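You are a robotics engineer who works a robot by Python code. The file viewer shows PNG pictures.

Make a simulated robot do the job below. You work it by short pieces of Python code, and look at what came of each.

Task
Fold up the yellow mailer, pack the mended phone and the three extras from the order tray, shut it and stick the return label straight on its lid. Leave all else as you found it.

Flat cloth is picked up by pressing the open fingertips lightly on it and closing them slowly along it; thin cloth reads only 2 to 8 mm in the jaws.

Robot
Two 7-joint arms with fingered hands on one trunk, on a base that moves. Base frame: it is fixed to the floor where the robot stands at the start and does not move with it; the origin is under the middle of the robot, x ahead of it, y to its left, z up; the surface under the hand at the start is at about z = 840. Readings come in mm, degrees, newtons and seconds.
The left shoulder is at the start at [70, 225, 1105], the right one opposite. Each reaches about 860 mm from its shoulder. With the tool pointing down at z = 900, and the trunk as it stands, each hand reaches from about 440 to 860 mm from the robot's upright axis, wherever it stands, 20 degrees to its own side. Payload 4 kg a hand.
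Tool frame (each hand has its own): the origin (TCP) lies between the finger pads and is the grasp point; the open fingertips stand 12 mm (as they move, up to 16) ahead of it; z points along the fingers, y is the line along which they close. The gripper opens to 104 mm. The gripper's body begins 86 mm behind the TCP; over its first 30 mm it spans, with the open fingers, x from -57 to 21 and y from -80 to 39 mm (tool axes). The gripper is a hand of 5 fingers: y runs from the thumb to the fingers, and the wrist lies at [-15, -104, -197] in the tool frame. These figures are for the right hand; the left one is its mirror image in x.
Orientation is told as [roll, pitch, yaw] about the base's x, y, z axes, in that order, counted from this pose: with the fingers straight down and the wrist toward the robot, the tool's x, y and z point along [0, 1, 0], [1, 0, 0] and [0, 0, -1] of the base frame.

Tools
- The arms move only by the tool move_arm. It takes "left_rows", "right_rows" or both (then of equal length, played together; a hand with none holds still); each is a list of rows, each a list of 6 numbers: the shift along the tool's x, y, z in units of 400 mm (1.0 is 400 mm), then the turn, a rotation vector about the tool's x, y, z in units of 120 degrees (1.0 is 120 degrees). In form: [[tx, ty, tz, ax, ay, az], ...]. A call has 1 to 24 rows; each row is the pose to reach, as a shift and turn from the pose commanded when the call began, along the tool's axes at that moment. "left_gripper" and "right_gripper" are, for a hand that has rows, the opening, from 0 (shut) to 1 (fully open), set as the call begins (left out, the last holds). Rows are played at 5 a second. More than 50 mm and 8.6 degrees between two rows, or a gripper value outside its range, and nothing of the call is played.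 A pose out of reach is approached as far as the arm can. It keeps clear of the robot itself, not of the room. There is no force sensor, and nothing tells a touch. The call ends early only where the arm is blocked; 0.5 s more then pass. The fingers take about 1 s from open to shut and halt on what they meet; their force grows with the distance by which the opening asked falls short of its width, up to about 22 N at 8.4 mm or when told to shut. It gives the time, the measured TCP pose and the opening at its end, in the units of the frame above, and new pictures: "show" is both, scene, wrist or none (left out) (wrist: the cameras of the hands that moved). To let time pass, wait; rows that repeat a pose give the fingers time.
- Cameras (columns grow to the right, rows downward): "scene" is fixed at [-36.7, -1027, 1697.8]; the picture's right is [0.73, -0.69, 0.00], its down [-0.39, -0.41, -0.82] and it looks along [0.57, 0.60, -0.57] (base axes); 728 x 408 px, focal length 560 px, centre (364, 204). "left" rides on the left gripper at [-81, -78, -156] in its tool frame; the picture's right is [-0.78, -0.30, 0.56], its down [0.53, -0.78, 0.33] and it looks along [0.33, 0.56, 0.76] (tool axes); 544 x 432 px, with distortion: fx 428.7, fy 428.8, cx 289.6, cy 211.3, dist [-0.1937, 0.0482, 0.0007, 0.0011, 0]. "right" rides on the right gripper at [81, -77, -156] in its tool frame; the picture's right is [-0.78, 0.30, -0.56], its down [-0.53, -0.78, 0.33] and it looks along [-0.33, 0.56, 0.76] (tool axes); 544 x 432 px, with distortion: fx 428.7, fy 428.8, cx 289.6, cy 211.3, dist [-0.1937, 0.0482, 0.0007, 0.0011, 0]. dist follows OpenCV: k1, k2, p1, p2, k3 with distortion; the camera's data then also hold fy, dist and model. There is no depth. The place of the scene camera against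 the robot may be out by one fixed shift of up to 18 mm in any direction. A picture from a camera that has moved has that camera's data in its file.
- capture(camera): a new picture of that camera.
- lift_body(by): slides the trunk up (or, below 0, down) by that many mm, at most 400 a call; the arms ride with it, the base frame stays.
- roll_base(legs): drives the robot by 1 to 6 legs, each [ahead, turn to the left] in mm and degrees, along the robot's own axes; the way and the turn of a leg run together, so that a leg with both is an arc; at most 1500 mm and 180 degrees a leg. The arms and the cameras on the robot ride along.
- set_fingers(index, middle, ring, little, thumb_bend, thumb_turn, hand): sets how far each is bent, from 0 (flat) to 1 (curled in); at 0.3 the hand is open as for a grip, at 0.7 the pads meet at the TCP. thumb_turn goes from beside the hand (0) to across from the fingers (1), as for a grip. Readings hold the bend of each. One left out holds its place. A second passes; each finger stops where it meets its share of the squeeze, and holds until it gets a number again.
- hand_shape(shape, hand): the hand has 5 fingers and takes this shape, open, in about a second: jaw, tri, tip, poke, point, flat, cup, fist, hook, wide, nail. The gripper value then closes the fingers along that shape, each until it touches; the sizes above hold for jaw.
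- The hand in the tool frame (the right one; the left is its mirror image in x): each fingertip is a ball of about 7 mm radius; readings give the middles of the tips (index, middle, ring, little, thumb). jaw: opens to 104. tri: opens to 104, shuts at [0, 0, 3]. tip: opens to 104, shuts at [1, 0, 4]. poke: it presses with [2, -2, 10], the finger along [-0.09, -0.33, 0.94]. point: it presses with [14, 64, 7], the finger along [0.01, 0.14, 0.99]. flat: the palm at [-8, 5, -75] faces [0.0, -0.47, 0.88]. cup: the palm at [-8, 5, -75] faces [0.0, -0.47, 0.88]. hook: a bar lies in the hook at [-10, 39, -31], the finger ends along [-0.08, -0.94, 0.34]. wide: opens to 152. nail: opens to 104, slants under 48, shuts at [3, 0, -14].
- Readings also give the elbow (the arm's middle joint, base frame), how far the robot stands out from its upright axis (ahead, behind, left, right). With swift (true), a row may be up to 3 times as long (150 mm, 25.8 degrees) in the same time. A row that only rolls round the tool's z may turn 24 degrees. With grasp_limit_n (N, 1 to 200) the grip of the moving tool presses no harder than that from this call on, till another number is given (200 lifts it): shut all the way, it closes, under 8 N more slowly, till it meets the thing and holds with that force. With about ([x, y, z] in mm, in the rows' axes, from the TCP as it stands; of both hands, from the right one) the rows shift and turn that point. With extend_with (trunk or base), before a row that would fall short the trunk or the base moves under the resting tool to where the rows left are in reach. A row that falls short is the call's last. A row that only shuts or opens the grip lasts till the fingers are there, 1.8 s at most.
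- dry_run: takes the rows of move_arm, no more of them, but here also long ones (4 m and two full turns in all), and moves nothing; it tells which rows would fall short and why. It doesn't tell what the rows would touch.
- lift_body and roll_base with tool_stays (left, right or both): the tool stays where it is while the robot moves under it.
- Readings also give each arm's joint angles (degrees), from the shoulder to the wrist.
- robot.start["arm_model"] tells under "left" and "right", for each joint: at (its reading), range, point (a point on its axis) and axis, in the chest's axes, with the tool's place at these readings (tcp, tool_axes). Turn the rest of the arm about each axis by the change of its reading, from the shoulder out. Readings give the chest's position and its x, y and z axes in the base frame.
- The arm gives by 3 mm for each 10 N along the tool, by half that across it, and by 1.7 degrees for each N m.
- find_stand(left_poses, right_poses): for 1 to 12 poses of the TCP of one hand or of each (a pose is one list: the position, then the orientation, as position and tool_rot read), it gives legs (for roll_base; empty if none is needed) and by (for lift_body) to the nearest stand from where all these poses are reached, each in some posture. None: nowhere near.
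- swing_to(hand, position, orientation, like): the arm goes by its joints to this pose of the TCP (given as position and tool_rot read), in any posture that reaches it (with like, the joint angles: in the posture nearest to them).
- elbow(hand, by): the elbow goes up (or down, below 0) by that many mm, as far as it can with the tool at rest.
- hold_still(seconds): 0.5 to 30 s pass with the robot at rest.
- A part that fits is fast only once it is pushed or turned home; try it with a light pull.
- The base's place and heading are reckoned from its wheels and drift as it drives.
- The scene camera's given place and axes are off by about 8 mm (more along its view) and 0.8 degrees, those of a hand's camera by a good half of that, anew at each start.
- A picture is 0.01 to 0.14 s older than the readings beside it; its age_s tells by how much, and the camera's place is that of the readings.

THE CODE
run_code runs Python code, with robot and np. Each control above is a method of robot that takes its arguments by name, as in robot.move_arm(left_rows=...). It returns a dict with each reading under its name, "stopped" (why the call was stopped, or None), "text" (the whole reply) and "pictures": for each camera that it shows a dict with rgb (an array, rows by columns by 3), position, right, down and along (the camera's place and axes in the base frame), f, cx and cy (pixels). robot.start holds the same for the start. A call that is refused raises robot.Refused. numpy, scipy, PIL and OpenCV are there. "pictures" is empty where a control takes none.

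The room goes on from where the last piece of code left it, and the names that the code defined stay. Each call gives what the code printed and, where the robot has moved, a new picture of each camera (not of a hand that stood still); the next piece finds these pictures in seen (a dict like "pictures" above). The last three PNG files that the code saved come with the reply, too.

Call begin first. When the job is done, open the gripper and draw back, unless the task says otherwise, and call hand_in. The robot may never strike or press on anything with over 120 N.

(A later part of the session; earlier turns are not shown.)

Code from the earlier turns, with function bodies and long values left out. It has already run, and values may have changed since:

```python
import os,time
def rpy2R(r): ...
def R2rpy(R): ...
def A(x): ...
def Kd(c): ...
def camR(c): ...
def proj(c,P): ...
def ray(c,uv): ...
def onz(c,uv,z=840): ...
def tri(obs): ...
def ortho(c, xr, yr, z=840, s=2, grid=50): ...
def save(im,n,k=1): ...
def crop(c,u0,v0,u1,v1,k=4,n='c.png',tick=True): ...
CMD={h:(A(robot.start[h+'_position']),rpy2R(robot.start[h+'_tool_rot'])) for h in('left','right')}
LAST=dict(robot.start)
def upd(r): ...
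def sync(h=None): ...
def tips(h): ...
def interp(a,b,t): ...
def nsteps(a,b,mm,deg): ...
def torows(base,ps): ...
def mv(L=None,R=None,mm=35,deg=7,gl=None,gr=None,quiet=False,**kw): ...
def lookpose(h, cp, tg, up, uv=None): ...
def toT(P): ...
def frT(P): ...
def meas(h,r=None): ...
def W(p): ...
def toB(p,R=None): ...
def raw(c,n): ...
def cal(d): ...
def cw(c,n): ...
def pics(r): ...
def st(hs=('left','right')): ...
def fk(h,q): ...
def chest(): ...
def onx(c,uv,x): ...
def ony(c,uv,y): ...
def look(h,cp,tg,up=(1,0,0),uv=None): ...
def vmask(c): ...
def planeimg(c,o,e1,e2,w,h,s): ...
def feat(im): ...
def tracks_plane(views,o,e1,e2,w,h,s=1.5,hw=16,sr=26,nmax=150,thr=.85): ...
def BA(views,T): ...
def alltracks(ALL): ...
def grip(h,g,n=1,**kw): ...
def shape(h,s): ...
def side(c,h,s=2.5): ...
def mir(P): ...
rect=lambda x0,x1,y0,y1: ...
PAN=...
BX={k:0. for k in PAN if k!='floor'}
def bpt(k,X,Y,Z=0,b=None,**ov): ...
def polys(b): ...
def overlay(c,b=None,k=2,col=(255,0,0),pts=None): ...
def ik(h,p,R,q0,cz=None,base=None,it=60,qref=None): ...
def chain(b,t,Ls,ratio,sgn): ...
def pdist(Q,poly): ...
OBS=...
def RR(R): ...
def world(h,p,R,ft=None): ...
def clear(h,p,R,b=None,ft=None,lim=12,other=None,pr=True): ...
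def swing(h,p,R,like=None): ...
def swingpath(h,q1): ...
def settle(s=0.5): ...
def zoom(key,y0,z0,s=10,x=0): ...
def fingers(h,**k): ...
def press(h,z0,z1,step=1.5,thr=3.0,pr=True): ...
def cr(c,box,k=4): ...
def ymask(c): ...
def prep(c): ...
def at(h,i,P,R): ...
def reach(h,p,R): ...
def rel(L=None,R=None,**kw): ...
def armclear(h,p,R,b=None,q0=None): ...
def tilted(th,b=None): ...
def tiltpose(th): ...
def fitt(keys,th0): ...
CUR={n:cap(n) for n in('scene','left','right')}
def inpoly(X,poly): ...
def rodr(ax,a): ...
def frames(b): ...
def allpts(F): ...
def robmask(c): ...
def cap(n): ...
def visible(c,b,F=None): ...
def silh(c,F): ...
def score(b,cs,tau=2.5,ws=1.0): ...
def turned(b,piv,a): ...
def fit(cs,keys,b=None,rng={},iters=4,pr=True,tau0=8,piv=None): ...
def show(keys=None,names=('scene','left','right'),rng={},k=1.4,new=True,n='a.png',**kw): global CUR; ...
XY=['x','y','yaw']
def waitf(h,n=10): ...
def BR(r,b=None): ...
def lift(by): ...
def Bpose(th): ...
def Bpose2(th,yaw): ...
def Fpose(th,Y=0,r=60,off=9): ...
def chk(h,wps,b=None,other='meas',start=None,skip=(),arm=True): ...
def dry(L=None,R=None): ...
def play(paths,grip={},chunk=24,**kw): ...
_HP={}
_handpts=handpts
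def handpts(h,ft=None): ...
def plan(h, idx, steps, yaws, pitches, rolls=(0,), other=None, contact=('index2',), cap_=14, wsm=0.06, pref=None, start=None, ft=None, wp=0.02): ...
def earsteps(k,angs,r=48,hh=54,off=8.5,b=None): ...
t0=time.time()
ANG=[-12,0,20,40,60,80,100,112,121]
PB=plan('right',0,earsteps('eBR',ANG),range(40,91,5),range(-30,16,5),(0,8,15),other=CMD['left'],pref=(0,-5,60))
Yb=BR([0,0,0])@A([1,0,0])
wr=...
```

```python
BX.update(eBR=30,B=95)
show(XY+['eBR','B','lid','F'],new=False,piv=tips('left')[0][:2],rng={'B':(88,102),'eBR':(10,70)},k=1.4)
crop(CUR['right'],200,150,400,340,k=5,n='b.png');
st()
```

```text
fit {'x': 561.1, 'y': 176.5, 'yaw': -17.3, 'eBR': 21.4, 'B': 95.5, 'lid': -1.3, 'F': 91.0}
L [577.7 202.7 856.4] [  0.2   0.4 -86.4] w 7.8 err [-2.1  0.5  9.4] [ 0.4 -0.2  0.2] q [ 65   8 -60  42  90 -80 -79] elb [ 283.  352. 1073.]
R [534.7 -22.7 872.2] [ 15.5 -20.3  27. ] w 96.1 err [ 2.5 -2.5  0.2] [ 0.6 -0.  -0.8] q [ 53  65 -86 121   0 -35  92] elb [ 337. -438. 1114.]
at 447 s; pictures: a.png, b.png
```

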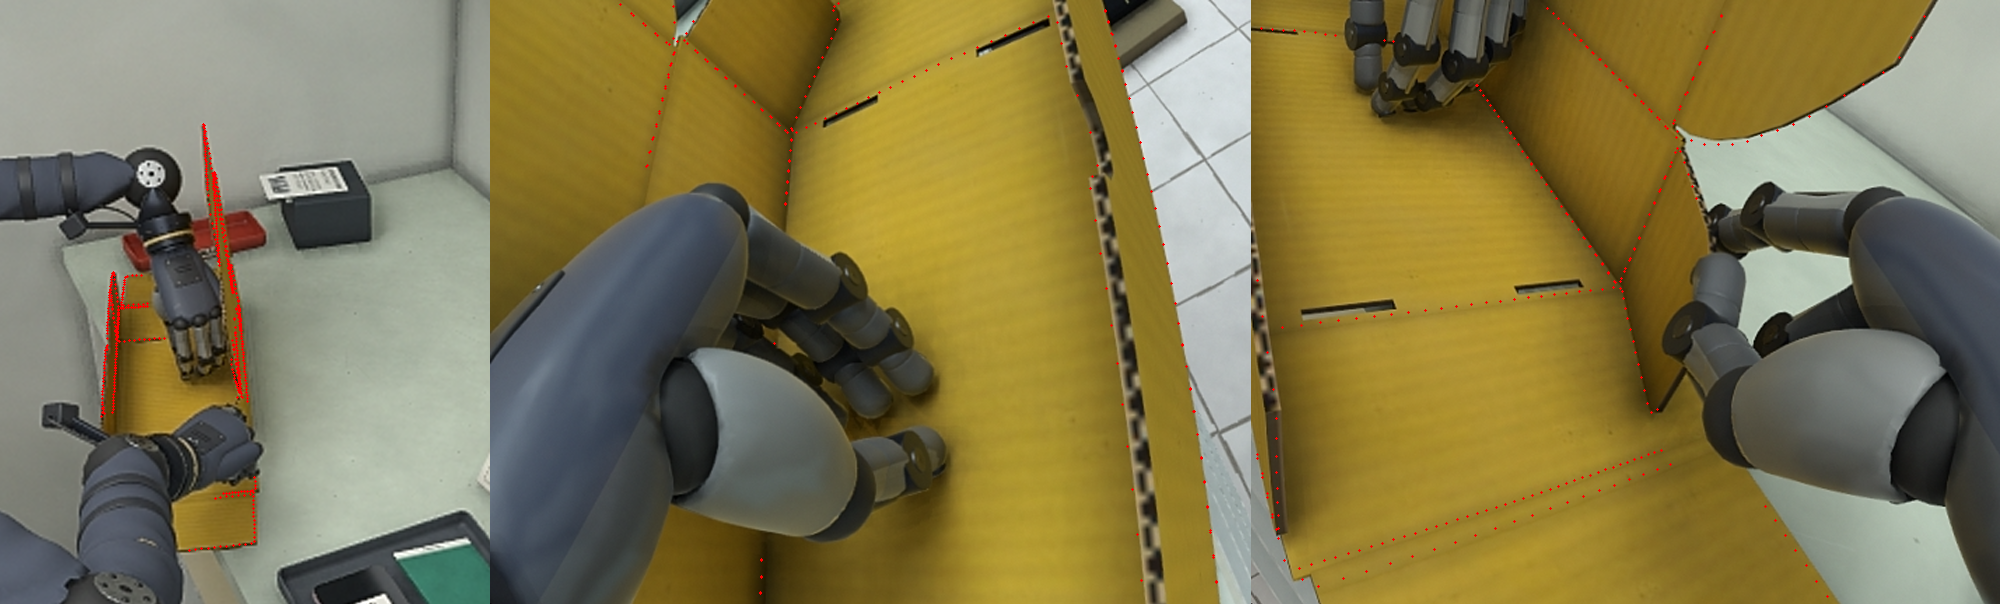

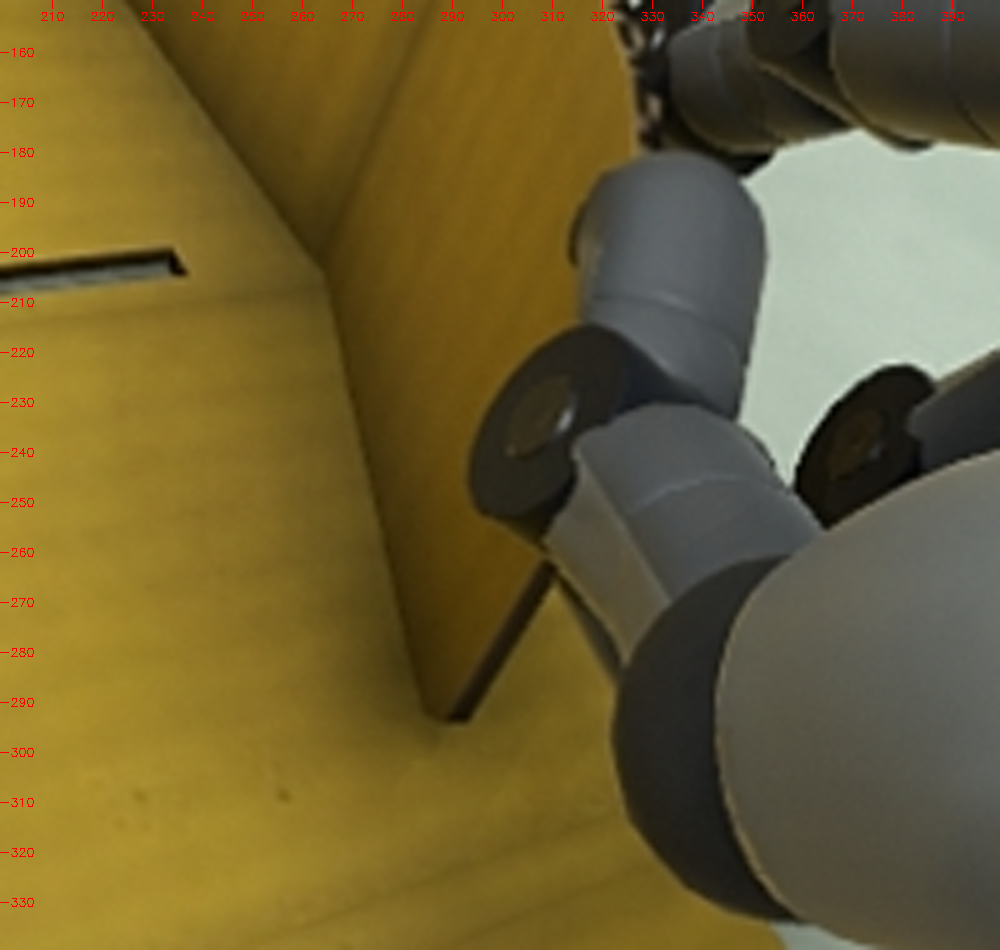

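```python
mv(R=PB[3::-1],mm=8,deg=5,quiet=True); 
Yb=BR([0,0,0])@A([1,0,0]); Xb=BR([0,0,0])@A([0,1,0])
rel(R=-Yb*45,mm=12); settle()
BX.update(eBR=3,B=91.5,lid=0)
show(XY+['eBR','B','F','oR'],rng={'eBR':(-5,25)})
for X in(15,20,24,28):
    HL=(bpt('floor',X,20,11.5),BR([0,0,-70])); clear('left',*HL,b=dict(BX,B=84),lim=20)
armclear('left',*HL)
```

```text
R [571.  -94.1 903.9] [14.9  9.8 33. ] w 0.0 err [ 1.1  0.3 -0.9] [ 0.  -0.2  0. ] q [ 82  65 -98 103  83 -46  30] elb [ 368. -426. 1181.]
fit {'x': 559.8, 'y': 176.6, 'yaw': -17.9, 'eBR': 7.5, 'B': 89.4, 'F': 91.0, 'oR': 2.7}
   l [580.2 191.1 854.5] floor/index2:-1 table/index2:2 lid/little0:9 B/little0:9
   l [585.  189.5 854.5] floor/index2:-1 table/index2:2 lid/little0:4 B/little0:4
   l [588.8 188.3 854.5] floor/index2:-1 lid/little0:-0 B/little0:0 table/index2:2
   l [592.6 187.1 854.5] lid/little0:-4 B/little0:-4 floor/index2:-1 table/index2:2
      arm l q [ 67   2 -60  31  91 -80 -85] e 0 elb [ 297  319 1091] wL:27
at 451 s; pictures: scene, right, a.png
```

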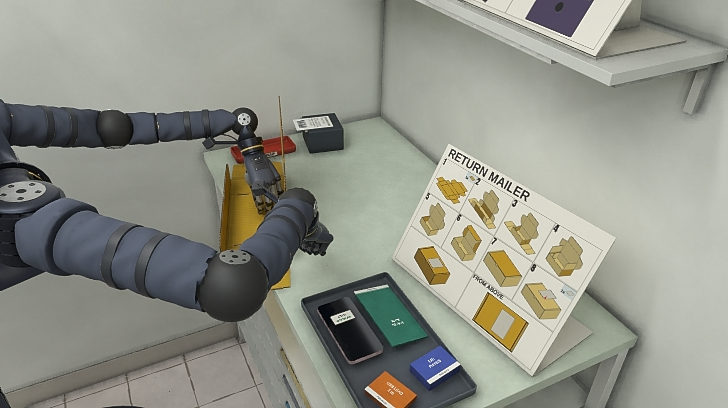

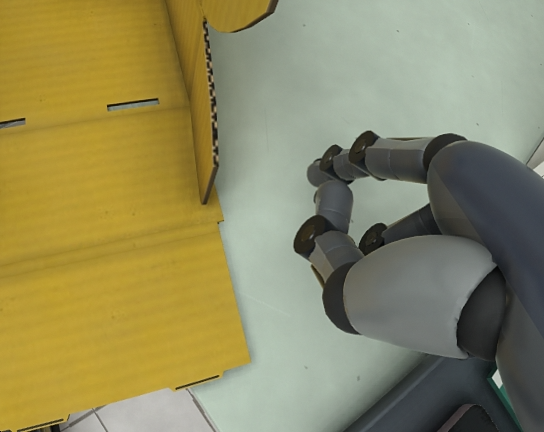

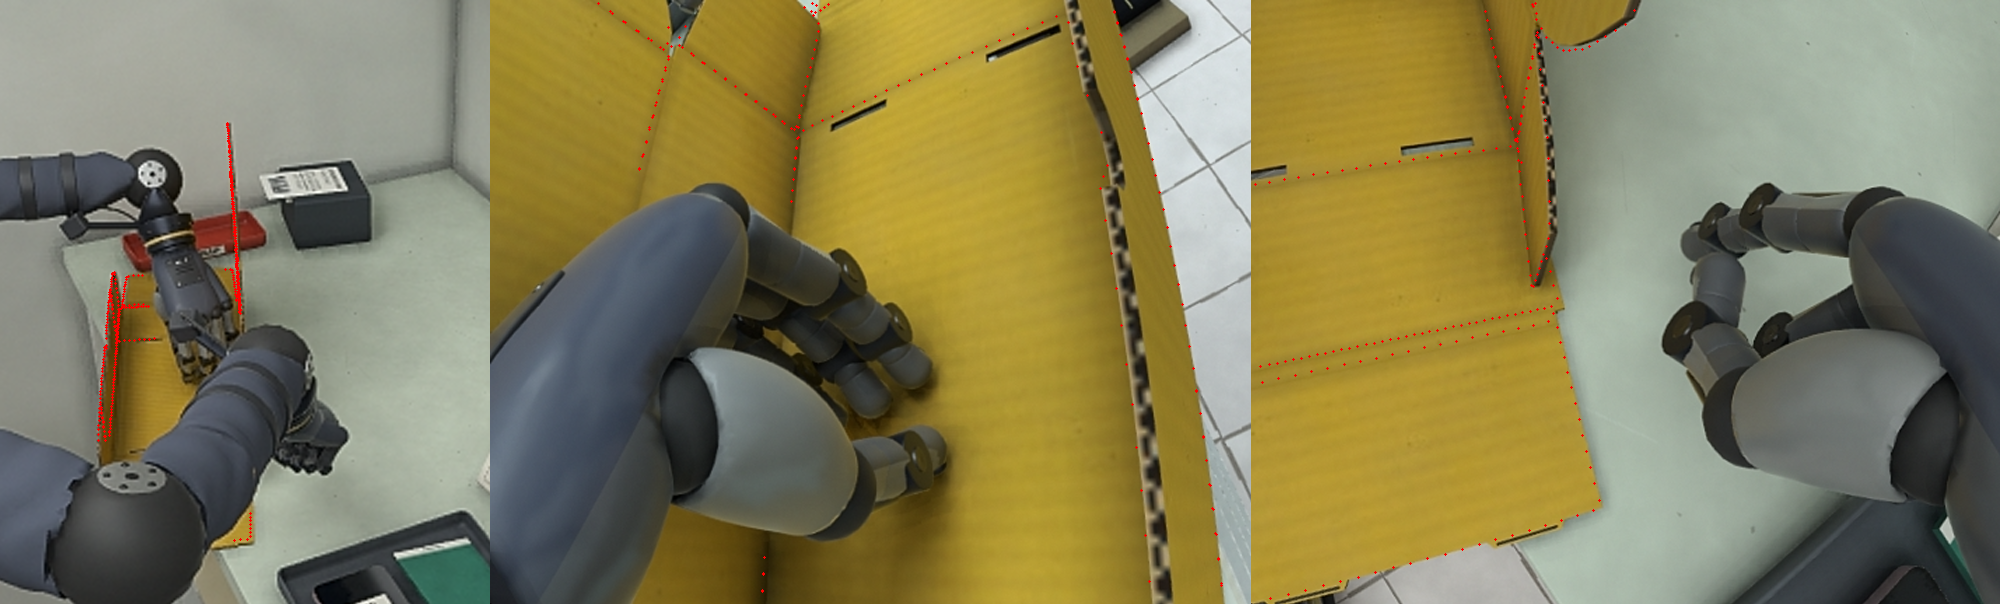

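```python
BX['oR']=0
def inbox(P,b=None): R,t=frames(b or BX)['floor']; return (A(P)-t)@R
print(inbox(CMD['left'][0]))
p=CMD['left'][0].copy(); p[2]=853.8; mv(L=(p,None),quiet=True)
p=bpt('floor',26,25); p[2]=853.8; mv(L=(p,None),mm=4,quiet=True)
p[2]=847; mv(L=(p,None),mm=3); settle()
BX['B']=84; show(XY+['eBR','B','lid','F'],rng={'B':(76,92)})
```

```text
[11.2 30.5  4. ]
L [591.4 193.4 854.5] [  0.1   0.4 -86.4] w 10.0 err [-0.8  0.9  7.5] [ 0.4 -0.1  0.2] q [ 67   4 -59  34  90 -79 -83] elb [ 297.  330. 1085.]
fit {'x': 561.6, 'y': 175.3, 'yaw': -17.6, 'eBR': 8.3, 'B': 80.5, 'lid': 0.4, 'F': 89.4}
at 455 s; pictures: scene, left, a.png
```

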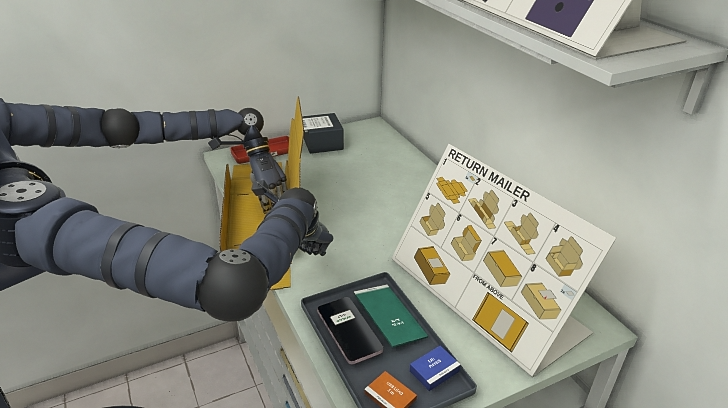

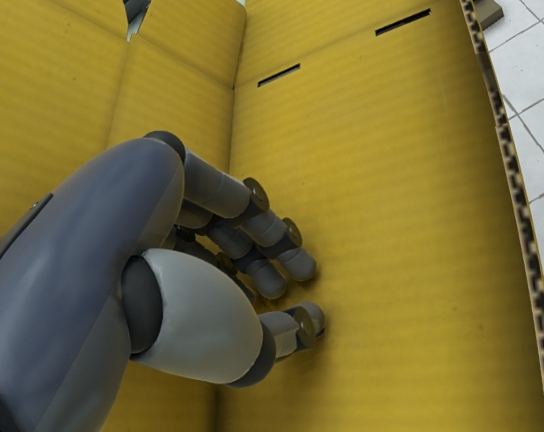

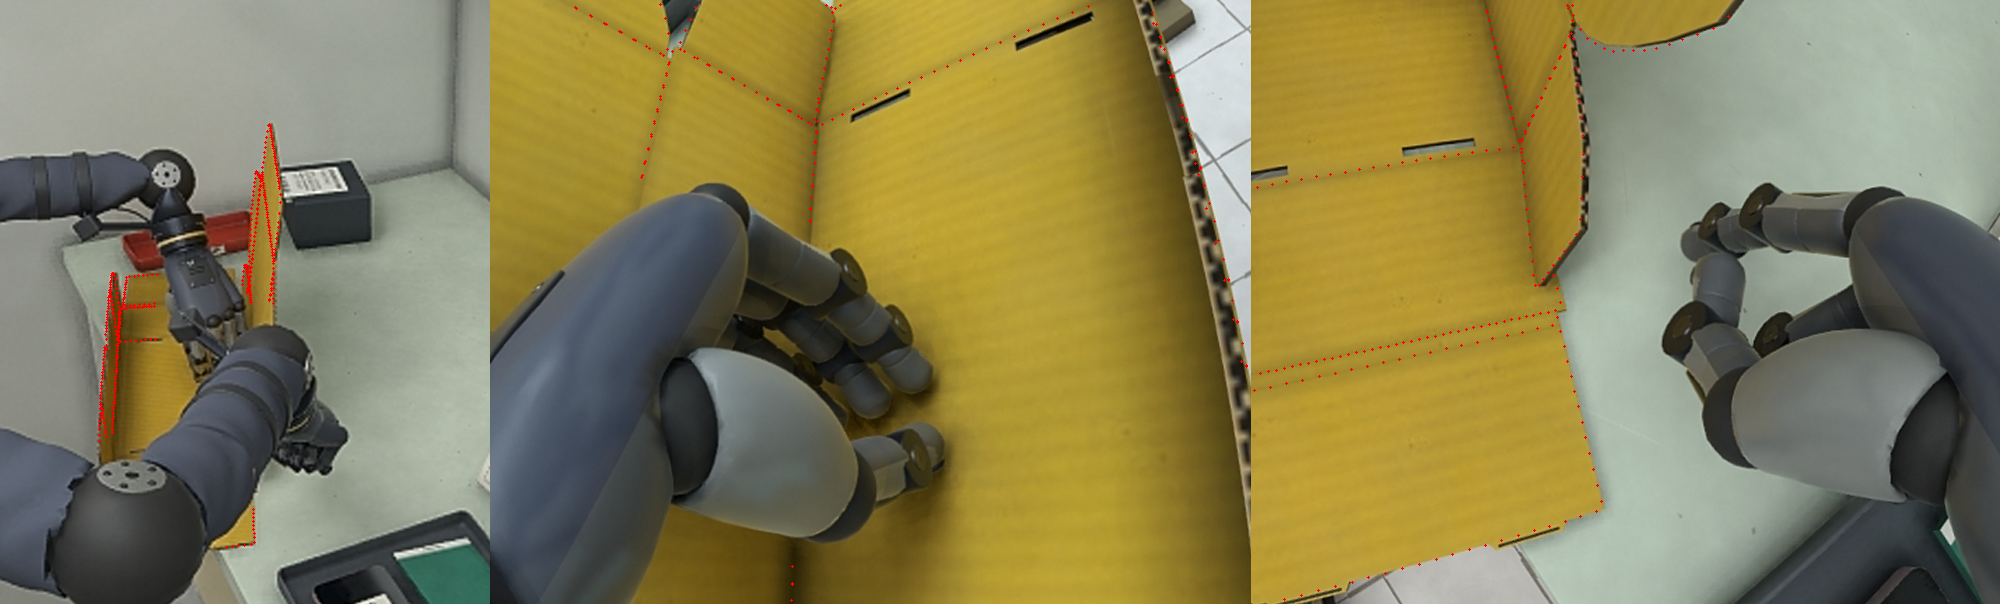

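```python
BX.update(B=81,eBR=8)
ANG=[-5,8,25,42,60,80,100,112,121]
PB=plan('right',0,earsteps('eBR',ANG,r=52,hh=50),range(40,91,5),range(-30,16,5),(0,8,15),other=CMD['left'],pref=(0,-5,60))
Yb=BR([0,0,0])@A([1,0,0]); Xb=BR([0,0,0])@A([0,1,0])
wr=[(PB[0][0]-Yb*40,PB[0][1]),PB[0]]; chk('right',wr)
mv(R=wr,mm=10,quiet=True); mv(R=PB[1:5],mm=6,deg=4); settle()
BX['eBR']=55; show(XY+['eBR','B'],rng={'eBR':(20,80)},piv=tips('left')[0][:2])
```

```text
0 (15, 10, 55) [562 -62 898] eBR/index2:12 |q [ 81  60 -98 103  83 -46  29] e 0 [ 382 -408 1178]
1 (15, 10, 50) [547 -56 900] eBR/index2:0 |q [ 82  62 -99 108  75 -46  42] e 0 [ 378 -413 1180]
2 (15, 5, 45) [529 -46 897] eBR/index2:0 |q [  80   64 -100  116   58  -44   60] e 0 [ 369 -422 1175]
3 (15, -5, 45) [518 -35 888] eBR/index2:0 |q [ 73  66 -99 122  35 -40  75] e 0 [ 356 -432 1159]
4 (15, -20, 45) [513 -19 874] eBR/index2:0 |q [ 56  65 -92 124  -4 -38  96] e 0 [ 339 -437 1120]
5 (15, -30, 45) [514   2 865] eBR/index2:0 |q [ 45  62 -87 122 -27 -40 108] e 0 [ 332 -427 1086]
6 (15, -30, 45) [517  20 866] eBR/index2:0 |q [ 46  58 -87 121 -25 -42 106] e 0 [ 342 -414 1077]
7 (15, -30, 45) [522  30 866] eBR/index2:0 |q [ 47  57 -88 120 -23 -43 105] e 0 [ 348 -405 1073]
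8 (15, -30, 45) [526  37 865] eBR/index2:0 |q [ 48  55 -88 119 -23 -43 104] e 0 [ 352 -399 1071]
chk r eBR/index2:12@[562 -62 898] ikerr 0 elbv -408 q [ 81  60 -98 103  83 -46  29]
R [515.  -18.8 873.4] [ 15.2 -20.3  27.2] w 96.2 err [ 1.7 -0.1 -0.4] [ 0.3 -0.2 -0.1] q [ 53  65 -89 124  -4 -38  96] elb [ 340. -436. 1115.]
fit {'x': 561.6, 'y': 176.3, 'yaw': -18.1, 'eBR': 58.4, 'B': 80.1}
at 461 s; pictures: scene, right, a.png
```

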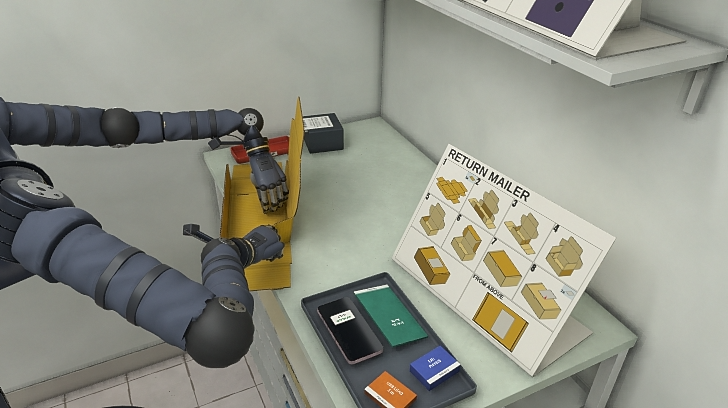

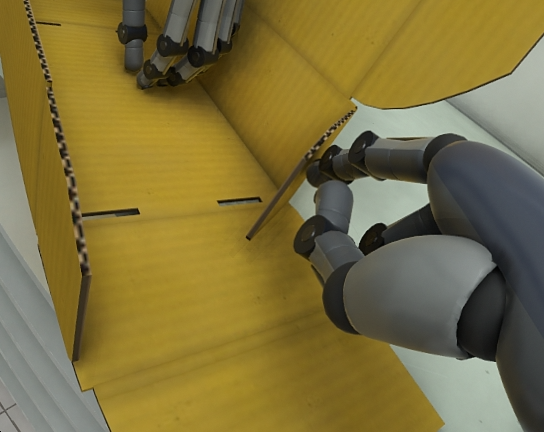

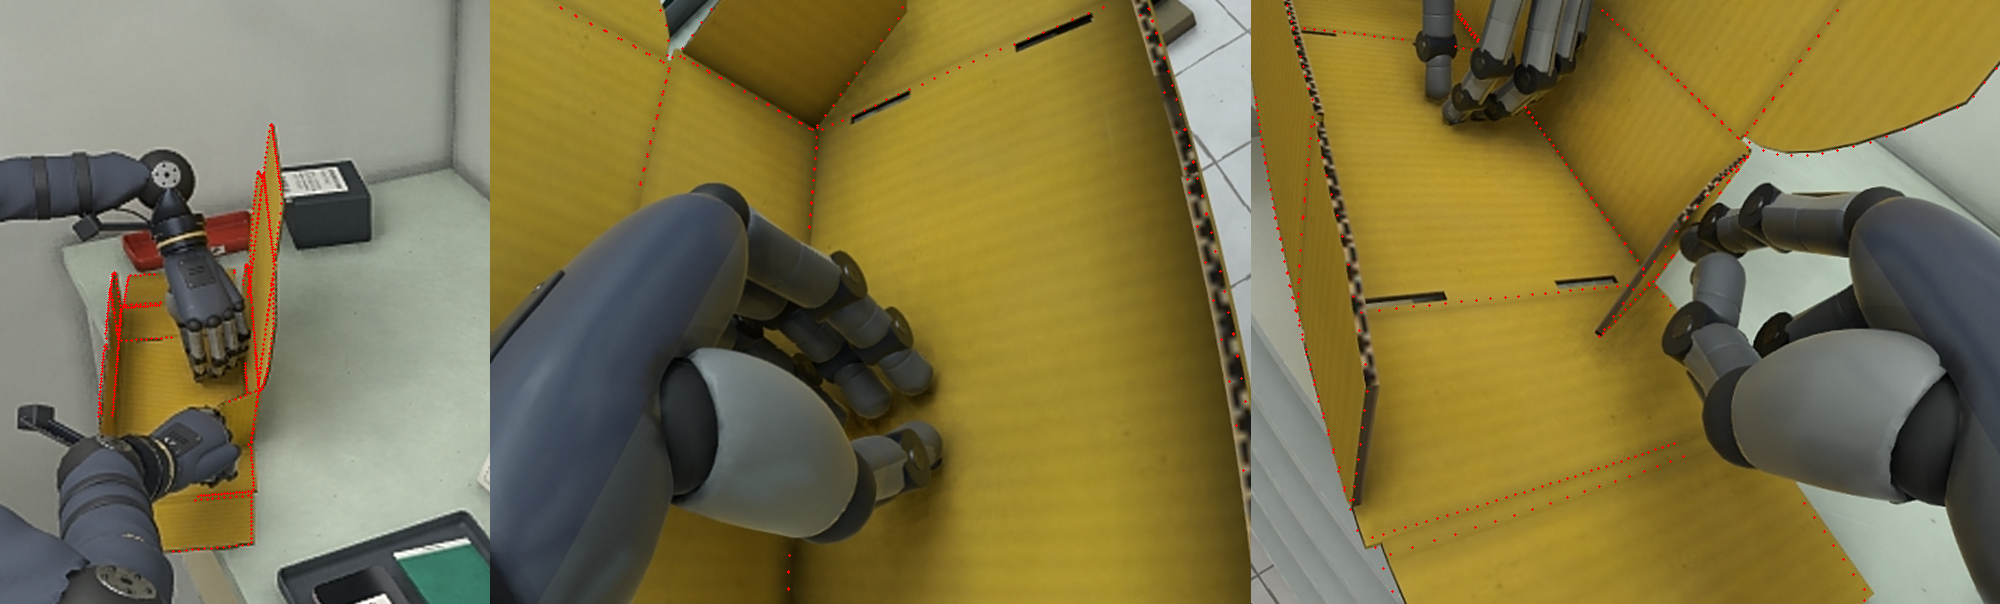

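```python
mv(R=PB[5:8],mm=6,deg=4); settle(1)
BX['eBR']=110; show(['eBR'],rng={'eBR':(95,125)},n='b.png',names=('left','right'))
mv(R=PB[6:3:-1],mm=8,deg=4,quiet=True); settle(1)
show(['eBR'],rng={'eBR':(65,105)},names=('left','right'))
```

```text
R [522.9  29.2 866. ] [ 15.  -30.3  27.5] w 96.0 err [ 1.4 -0.6  0.3] [ 0.1 -0.3  0.1] q [ 46  56 -86 120 -24 -42 104] elb [ 346. -406. 1069.]
fit {'eBR': 112.7}
fit {'eBR': 74.2}
at 468 s; pictures: scene, b.png, a.png
```

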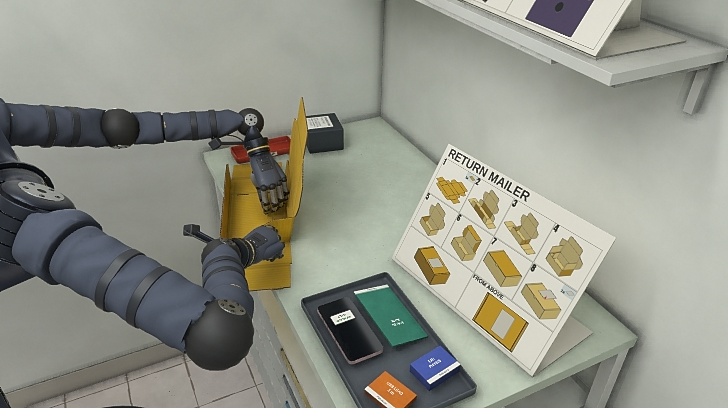

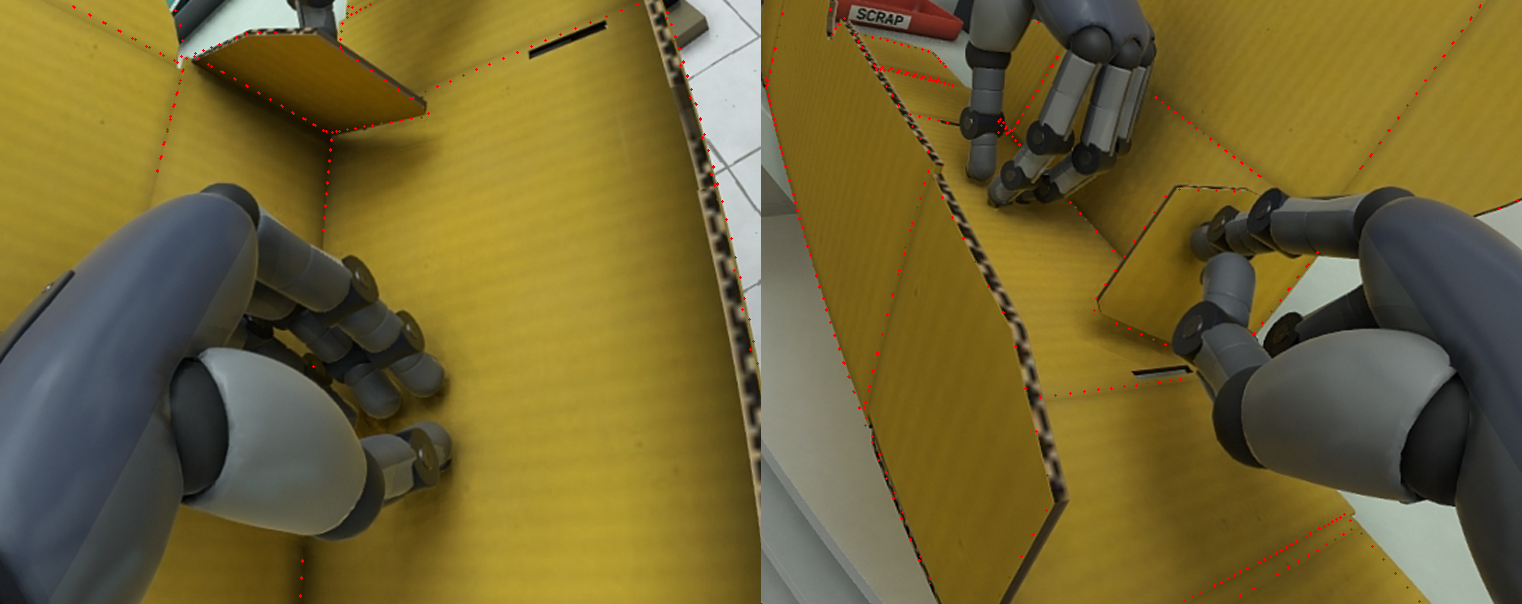

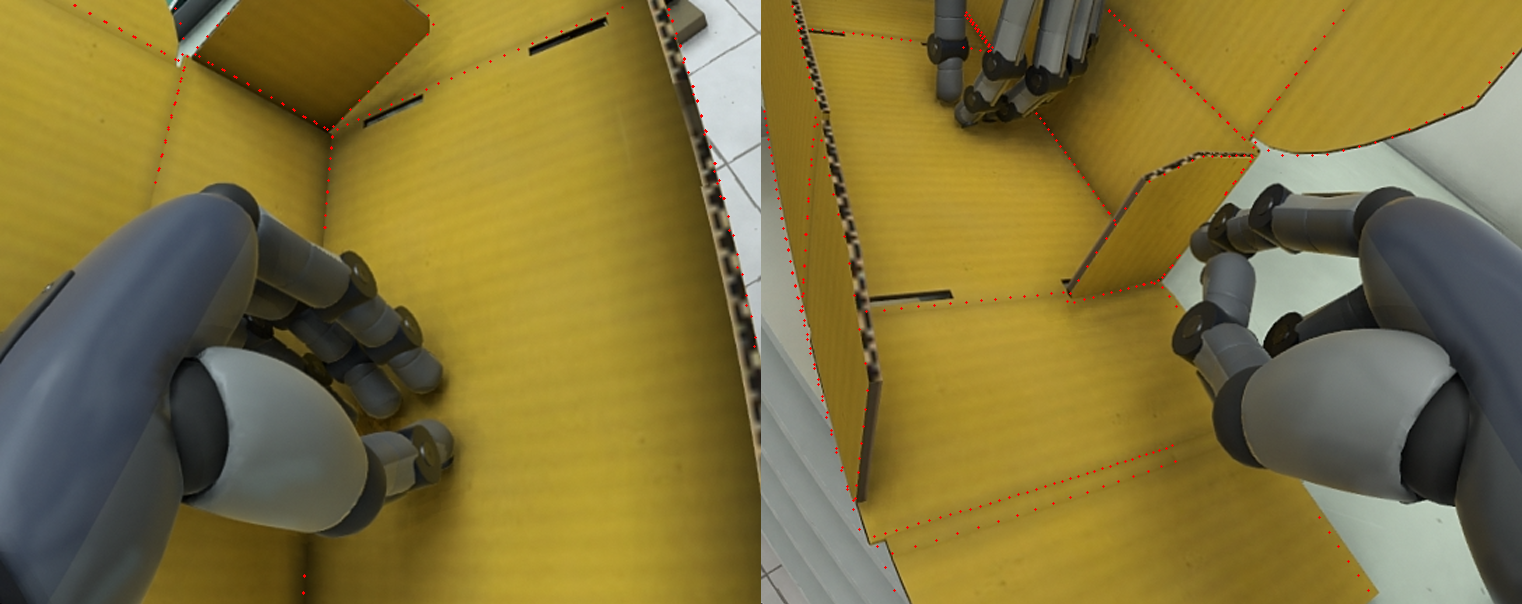

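```python
BX['eBR']=74
def tipposes(h,steps,Rm,idx=0): return [at(h,idx,s[0],Rm) for s in steps]
P2=tipposes('right',earsteps('eBR',[80,100,112,120,127],r=52,hh=50),PB[-1][1])
mv(R=P2,mm=6,deg=4); settle(1)
mv(R=P2[::-1]+[PB[4]],mm=8,deg=4,quiet=True); settle(1)
show(['eBR','B'],rng={'eBR':(75,105)},names=('left','right'))
```

```text
R [532.6  41.3 866.8] [ 15.3 -30.   27.3] w 96.1 err [1.1 0.  0.5] [0.2 0.1 0. ] q [ 47  54 -85 118 -21 -42 102] elb [ 353. -394. 1064.]
fit {'eBR': 90.1, 'B': 78.0}
at 476 s; pictures: scene, right, a.png
```

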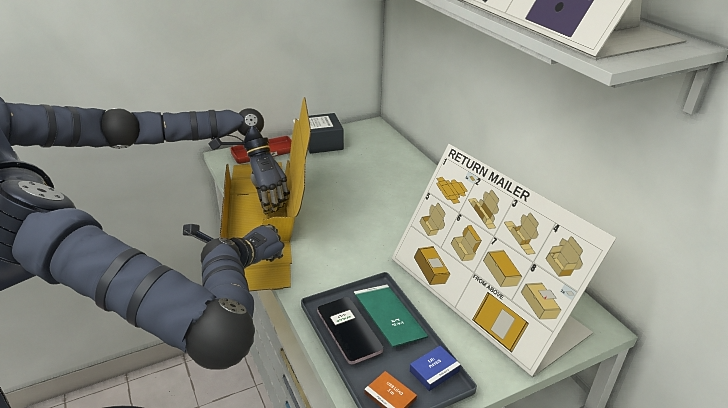

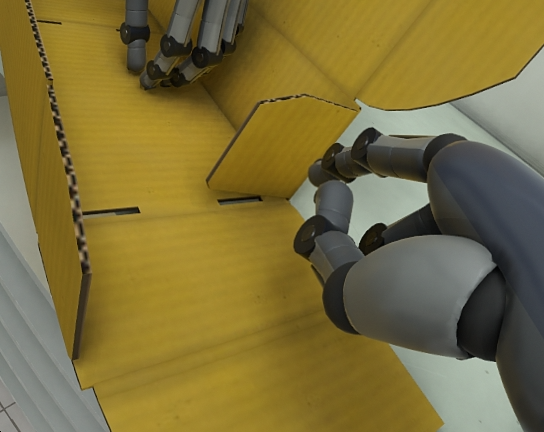

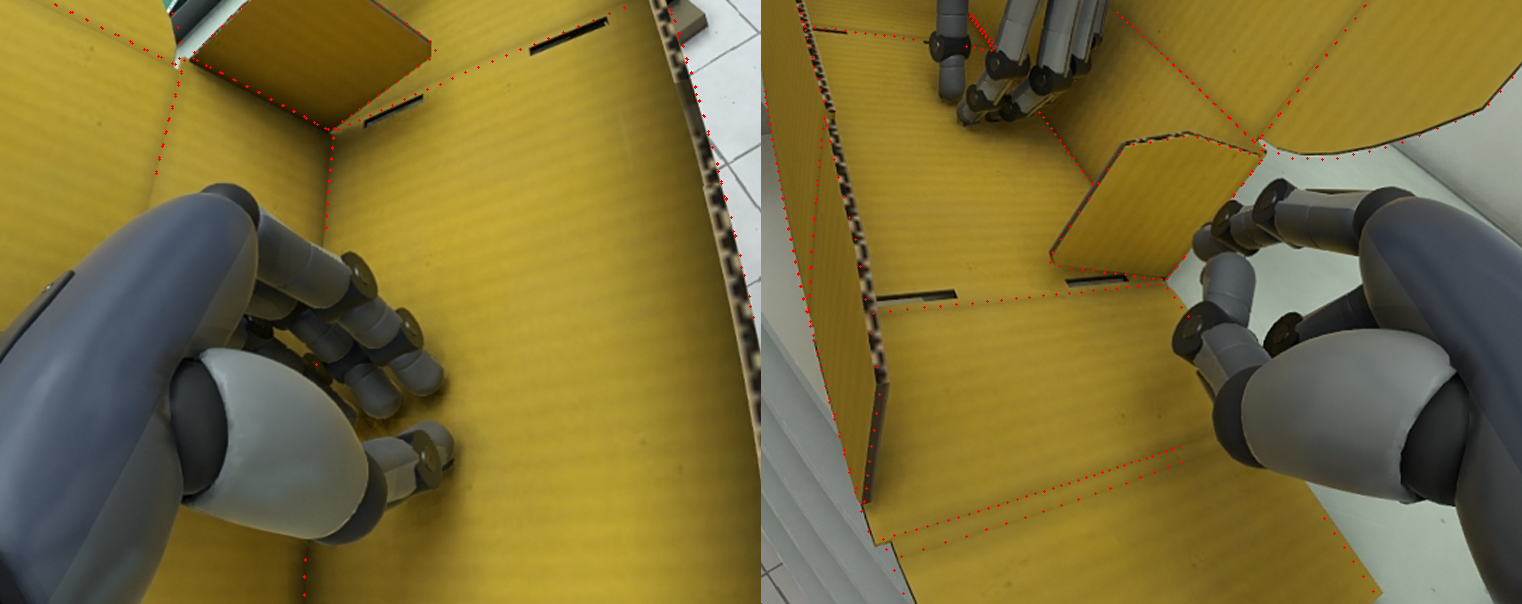

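```python
rel(R=-Yb*40+[0,0,25],mm=12,quiet=True)
def lhold(X,Y,zl=853.8,zp=847):
    p=CMD['left'][0].copy(); p[2]=zl; mv(L=(p,None),quiet=True)
    p=bpt('floor',X,Y); p[2]=zl; mv(L=(p,None),mm=4,quiet=True)
    p[2]=zp; mv(L=(p,None),mm=3); settle()
lhold(0,12)
BX['B']=88; show(XY+['eBR','B','lid','F'],rng={'B':(76,95)})
ANG=[-15,0,20,40,60,80,100,115,127]
PF=plan('right',0,earsteps('eFR',ANG,r=55,hh=17),range(20,121,10),range(-40,11,5),(-15,0,15),other=CMD['left'],pref=(0,-15,60),cap_=10)
```

```text
L [565.6 187.6 855. ] [  0.1   0.1 -86.4] w 8.5 err [ 0.3 -0.2  8. ] [ 0.1 -0.1  0.2] q [ 62  10 -59  50  89 -79 -75] elb [ 274.  362. 1066.]
fit {'x': 562.5, 'y': 176.9, 'yaw': -17.9, 'eBR': 89.0, 'B': 78.8, 'lid': -2.2, 'F': 89.7}
0 (-15, -35, 50) [378  10 826]  |q [  28   40 -100  128  -51  -92   84] e 0 [ 306 -349  974]
1 (-15, -35, 50) [390   2 827] eFR/index2:0 |q [  29   42 -100  128  -50  -90   85] e 0 [ 310 -359  984]
2 (-15, -35, 50) [409  -4 827] eFR/index2:0 oR/index2:9 |q [ 31  44 -99 127 -48 -87  86] e 0 [ 315 -366  994]
3 (-15, -30, 50) [426  -4 831] eFR/index2:0 oR/thumb1:7 sR/thumb1:9 iR/thumb1:9 |q [ 35  46 -96 129 -38 -85  82] e 0 [ 327 -367 1006]
4 (0, -25, 50) [443   3 833] eFR/index2:0 oR/thumb1:6 sR/thumb1:6 iR/thumb1:8 |q [ 40  55 -92 130 -25 -64  91] e 0 [ 333 -403 1050]
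5 (15, -20, 50) [456  16 835] eFR/index2:0 oR/index2:9 |q [ 45  59 -90 125 -14 -42  97] e 0 [ 336 -419 1078]
6 (15, -20, 50) [465  33 835] eFR/index2:0 floor/index2:9 oR/index2:9 |q [ 47  56 -90 123 -12 -43  95] e 0 [ 347 -404 1071]
7 (15, -20, 50) [467  48 835] eFR/index2:0 floor/index2:9 |q [ 47  53 -90 122 -10 -44  95] e 0 [ 355 -391 1065]
8 (15, -20, 50) [466  59 835] eFR/index2:0 floor/index2:9 |q [ 48  51 -90 121 -10 -46  94] e 0 [ 360 -381 1060]
at 481 s; pictures: scene, right, left, a.png
```

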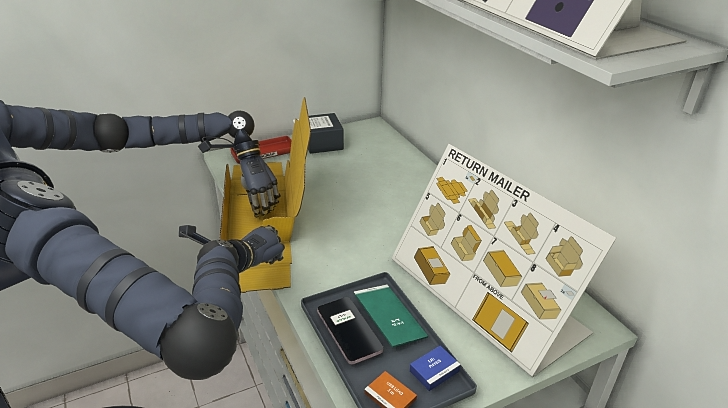

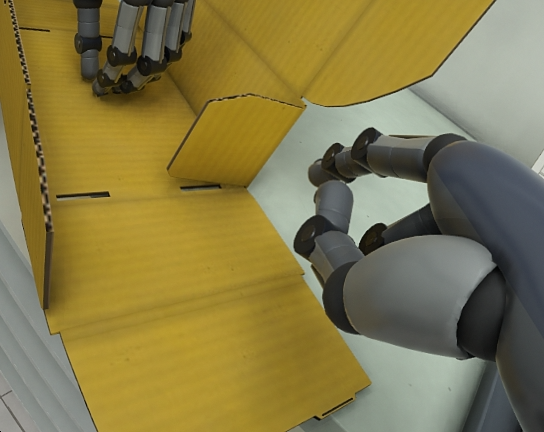

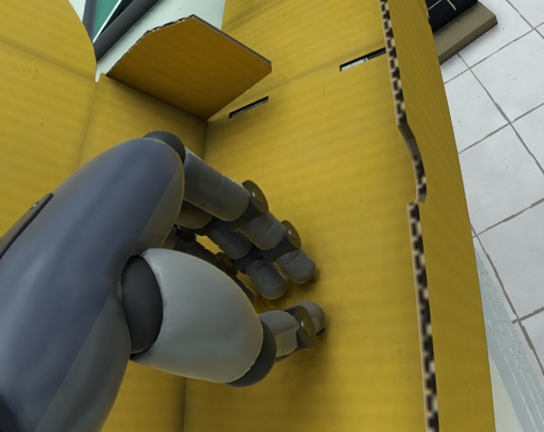

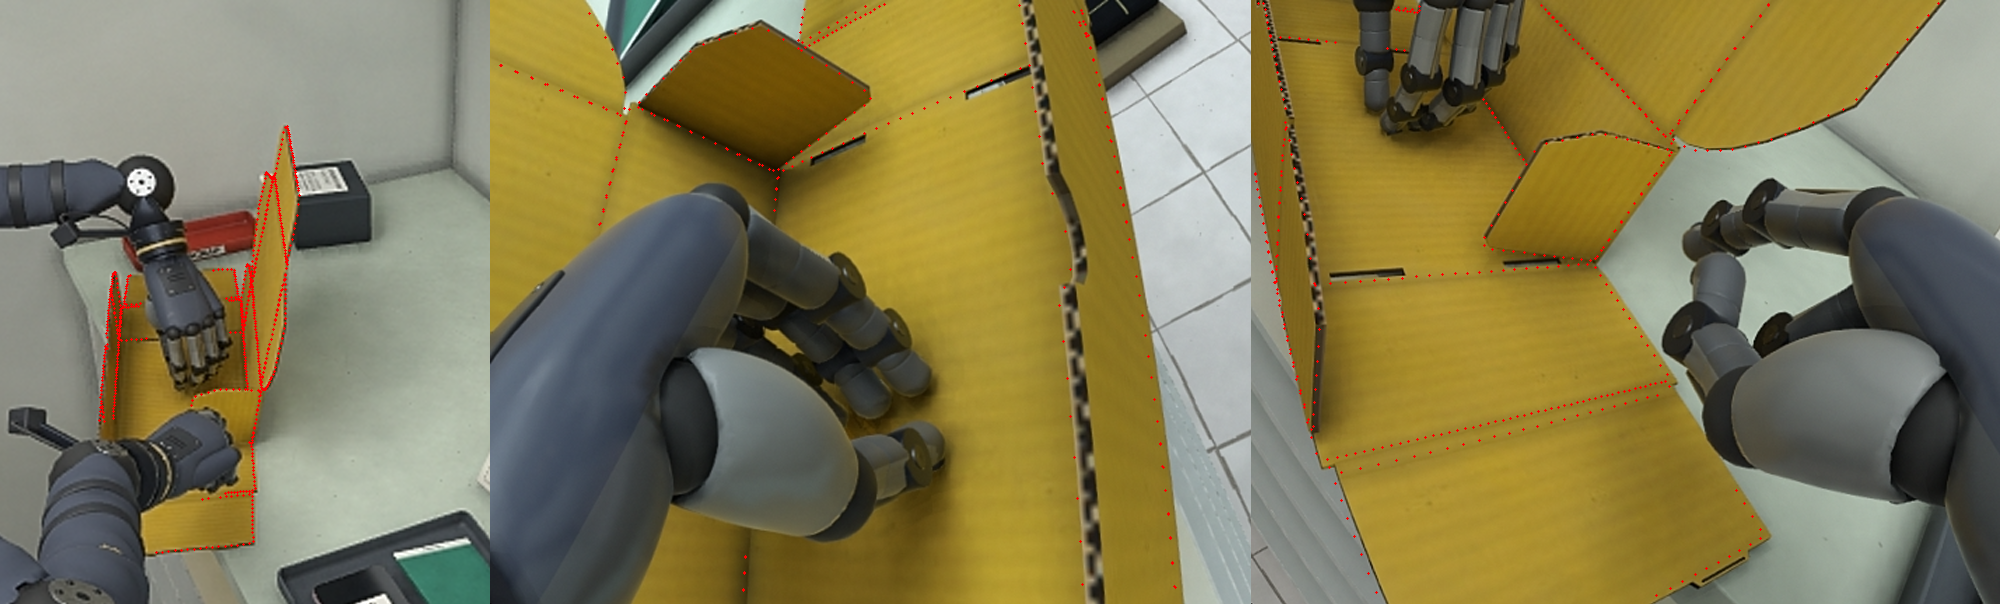

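```python
wr=[([450,-110,900],BR([0,-20,50])),([370,-75,850],PF[0][1]),([352,-20,830],PF[0][1]),PF[0]]
chk('right',wr)
if dry(R=wr):
    mv(R=wr,mm=20,quiet=True); mv(R=PF[1:4],mm=6,deg=4); settle()
    BX['eFR']=38; show(XY+['eFR','F'],rng={'eFR':(10,60)},piv=tips('left')[0][:2])
```

```text
chk r eFR/index2:14@[378  10 826] ikerr 0 elbv -350 q [  28   40 -100  128  -51  -91   83]
dry: every row is in reach
R [426.1  -4.6 830.1] [-15.2 -30.2  32.2] w 0.0 err [ 0.2 -0.5 -1.4] [-0.  -0.3 -0. ] q [ 34  46 -96 129 -38 -85  82] elb [ 330. -365. 1004.]
fit {'x': 560.6, 'y': 177.1, 'yaw': -17.9, 'eFR': 42.4, 'F': 91.0}
at 488 s; pictures: scene, right, a.png
```

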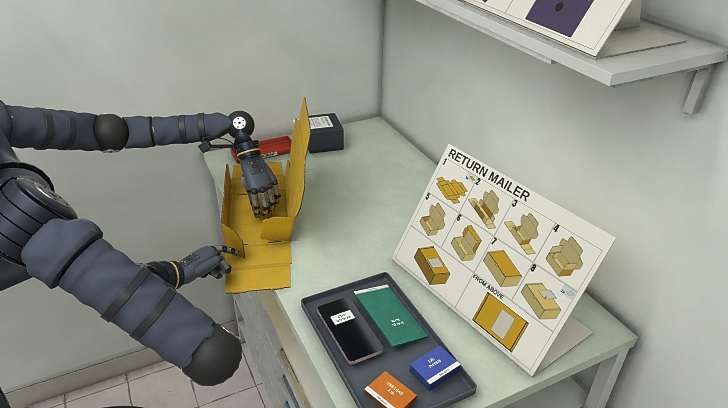

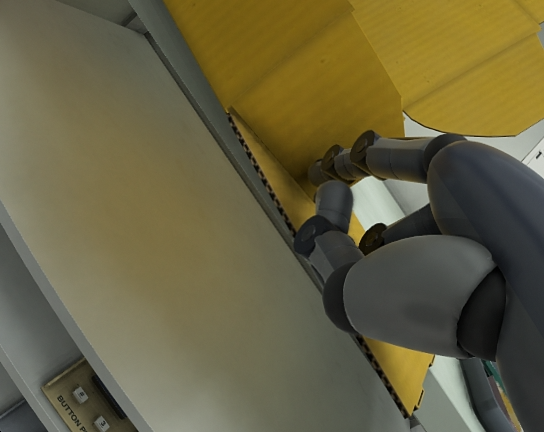

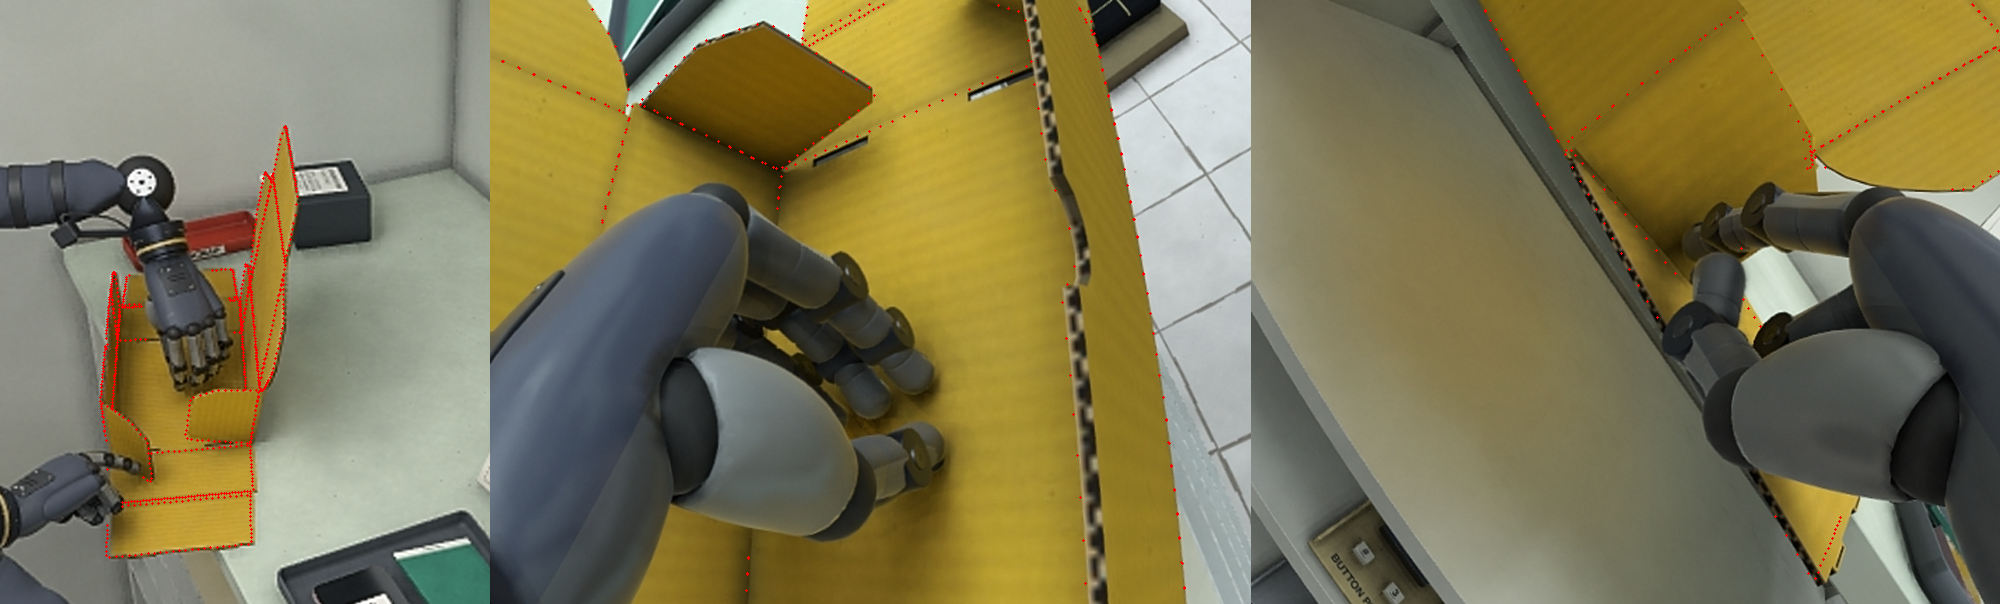

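```python
mv(R=PF[4:],mm=6,deg=4); settle(1)
BX['eFR']=122; show(['eFR','F'],rng={'eFR':(105,135)},n='b.png',names=('left','right'))
mv(R=PF[7:3:-1],mm=8,deg=4,quiet=True); settle(1)
show(XY+['eFR','F'],rng={'eFR':(70,105)})
```

```text
R [466.9  59.  835.4] [ 15.3 -20.3  32. ] w 0.0 err [ 0.7 -0.1  0.1] [ 0.4 -0.1 -0. ] q [ 48  51 -90 121 -10 -46  95] elb [ 361. -382. 1059.]
fit {'eFR': 124.6, 'F': 88.2}
fit {'x': 561.5, 'y': 178.2, 'yaw': -17.6, 'eFR': 87.7, 'F': 87.1}
at 496 s; pictures: scene, right, b.png, a.png
```

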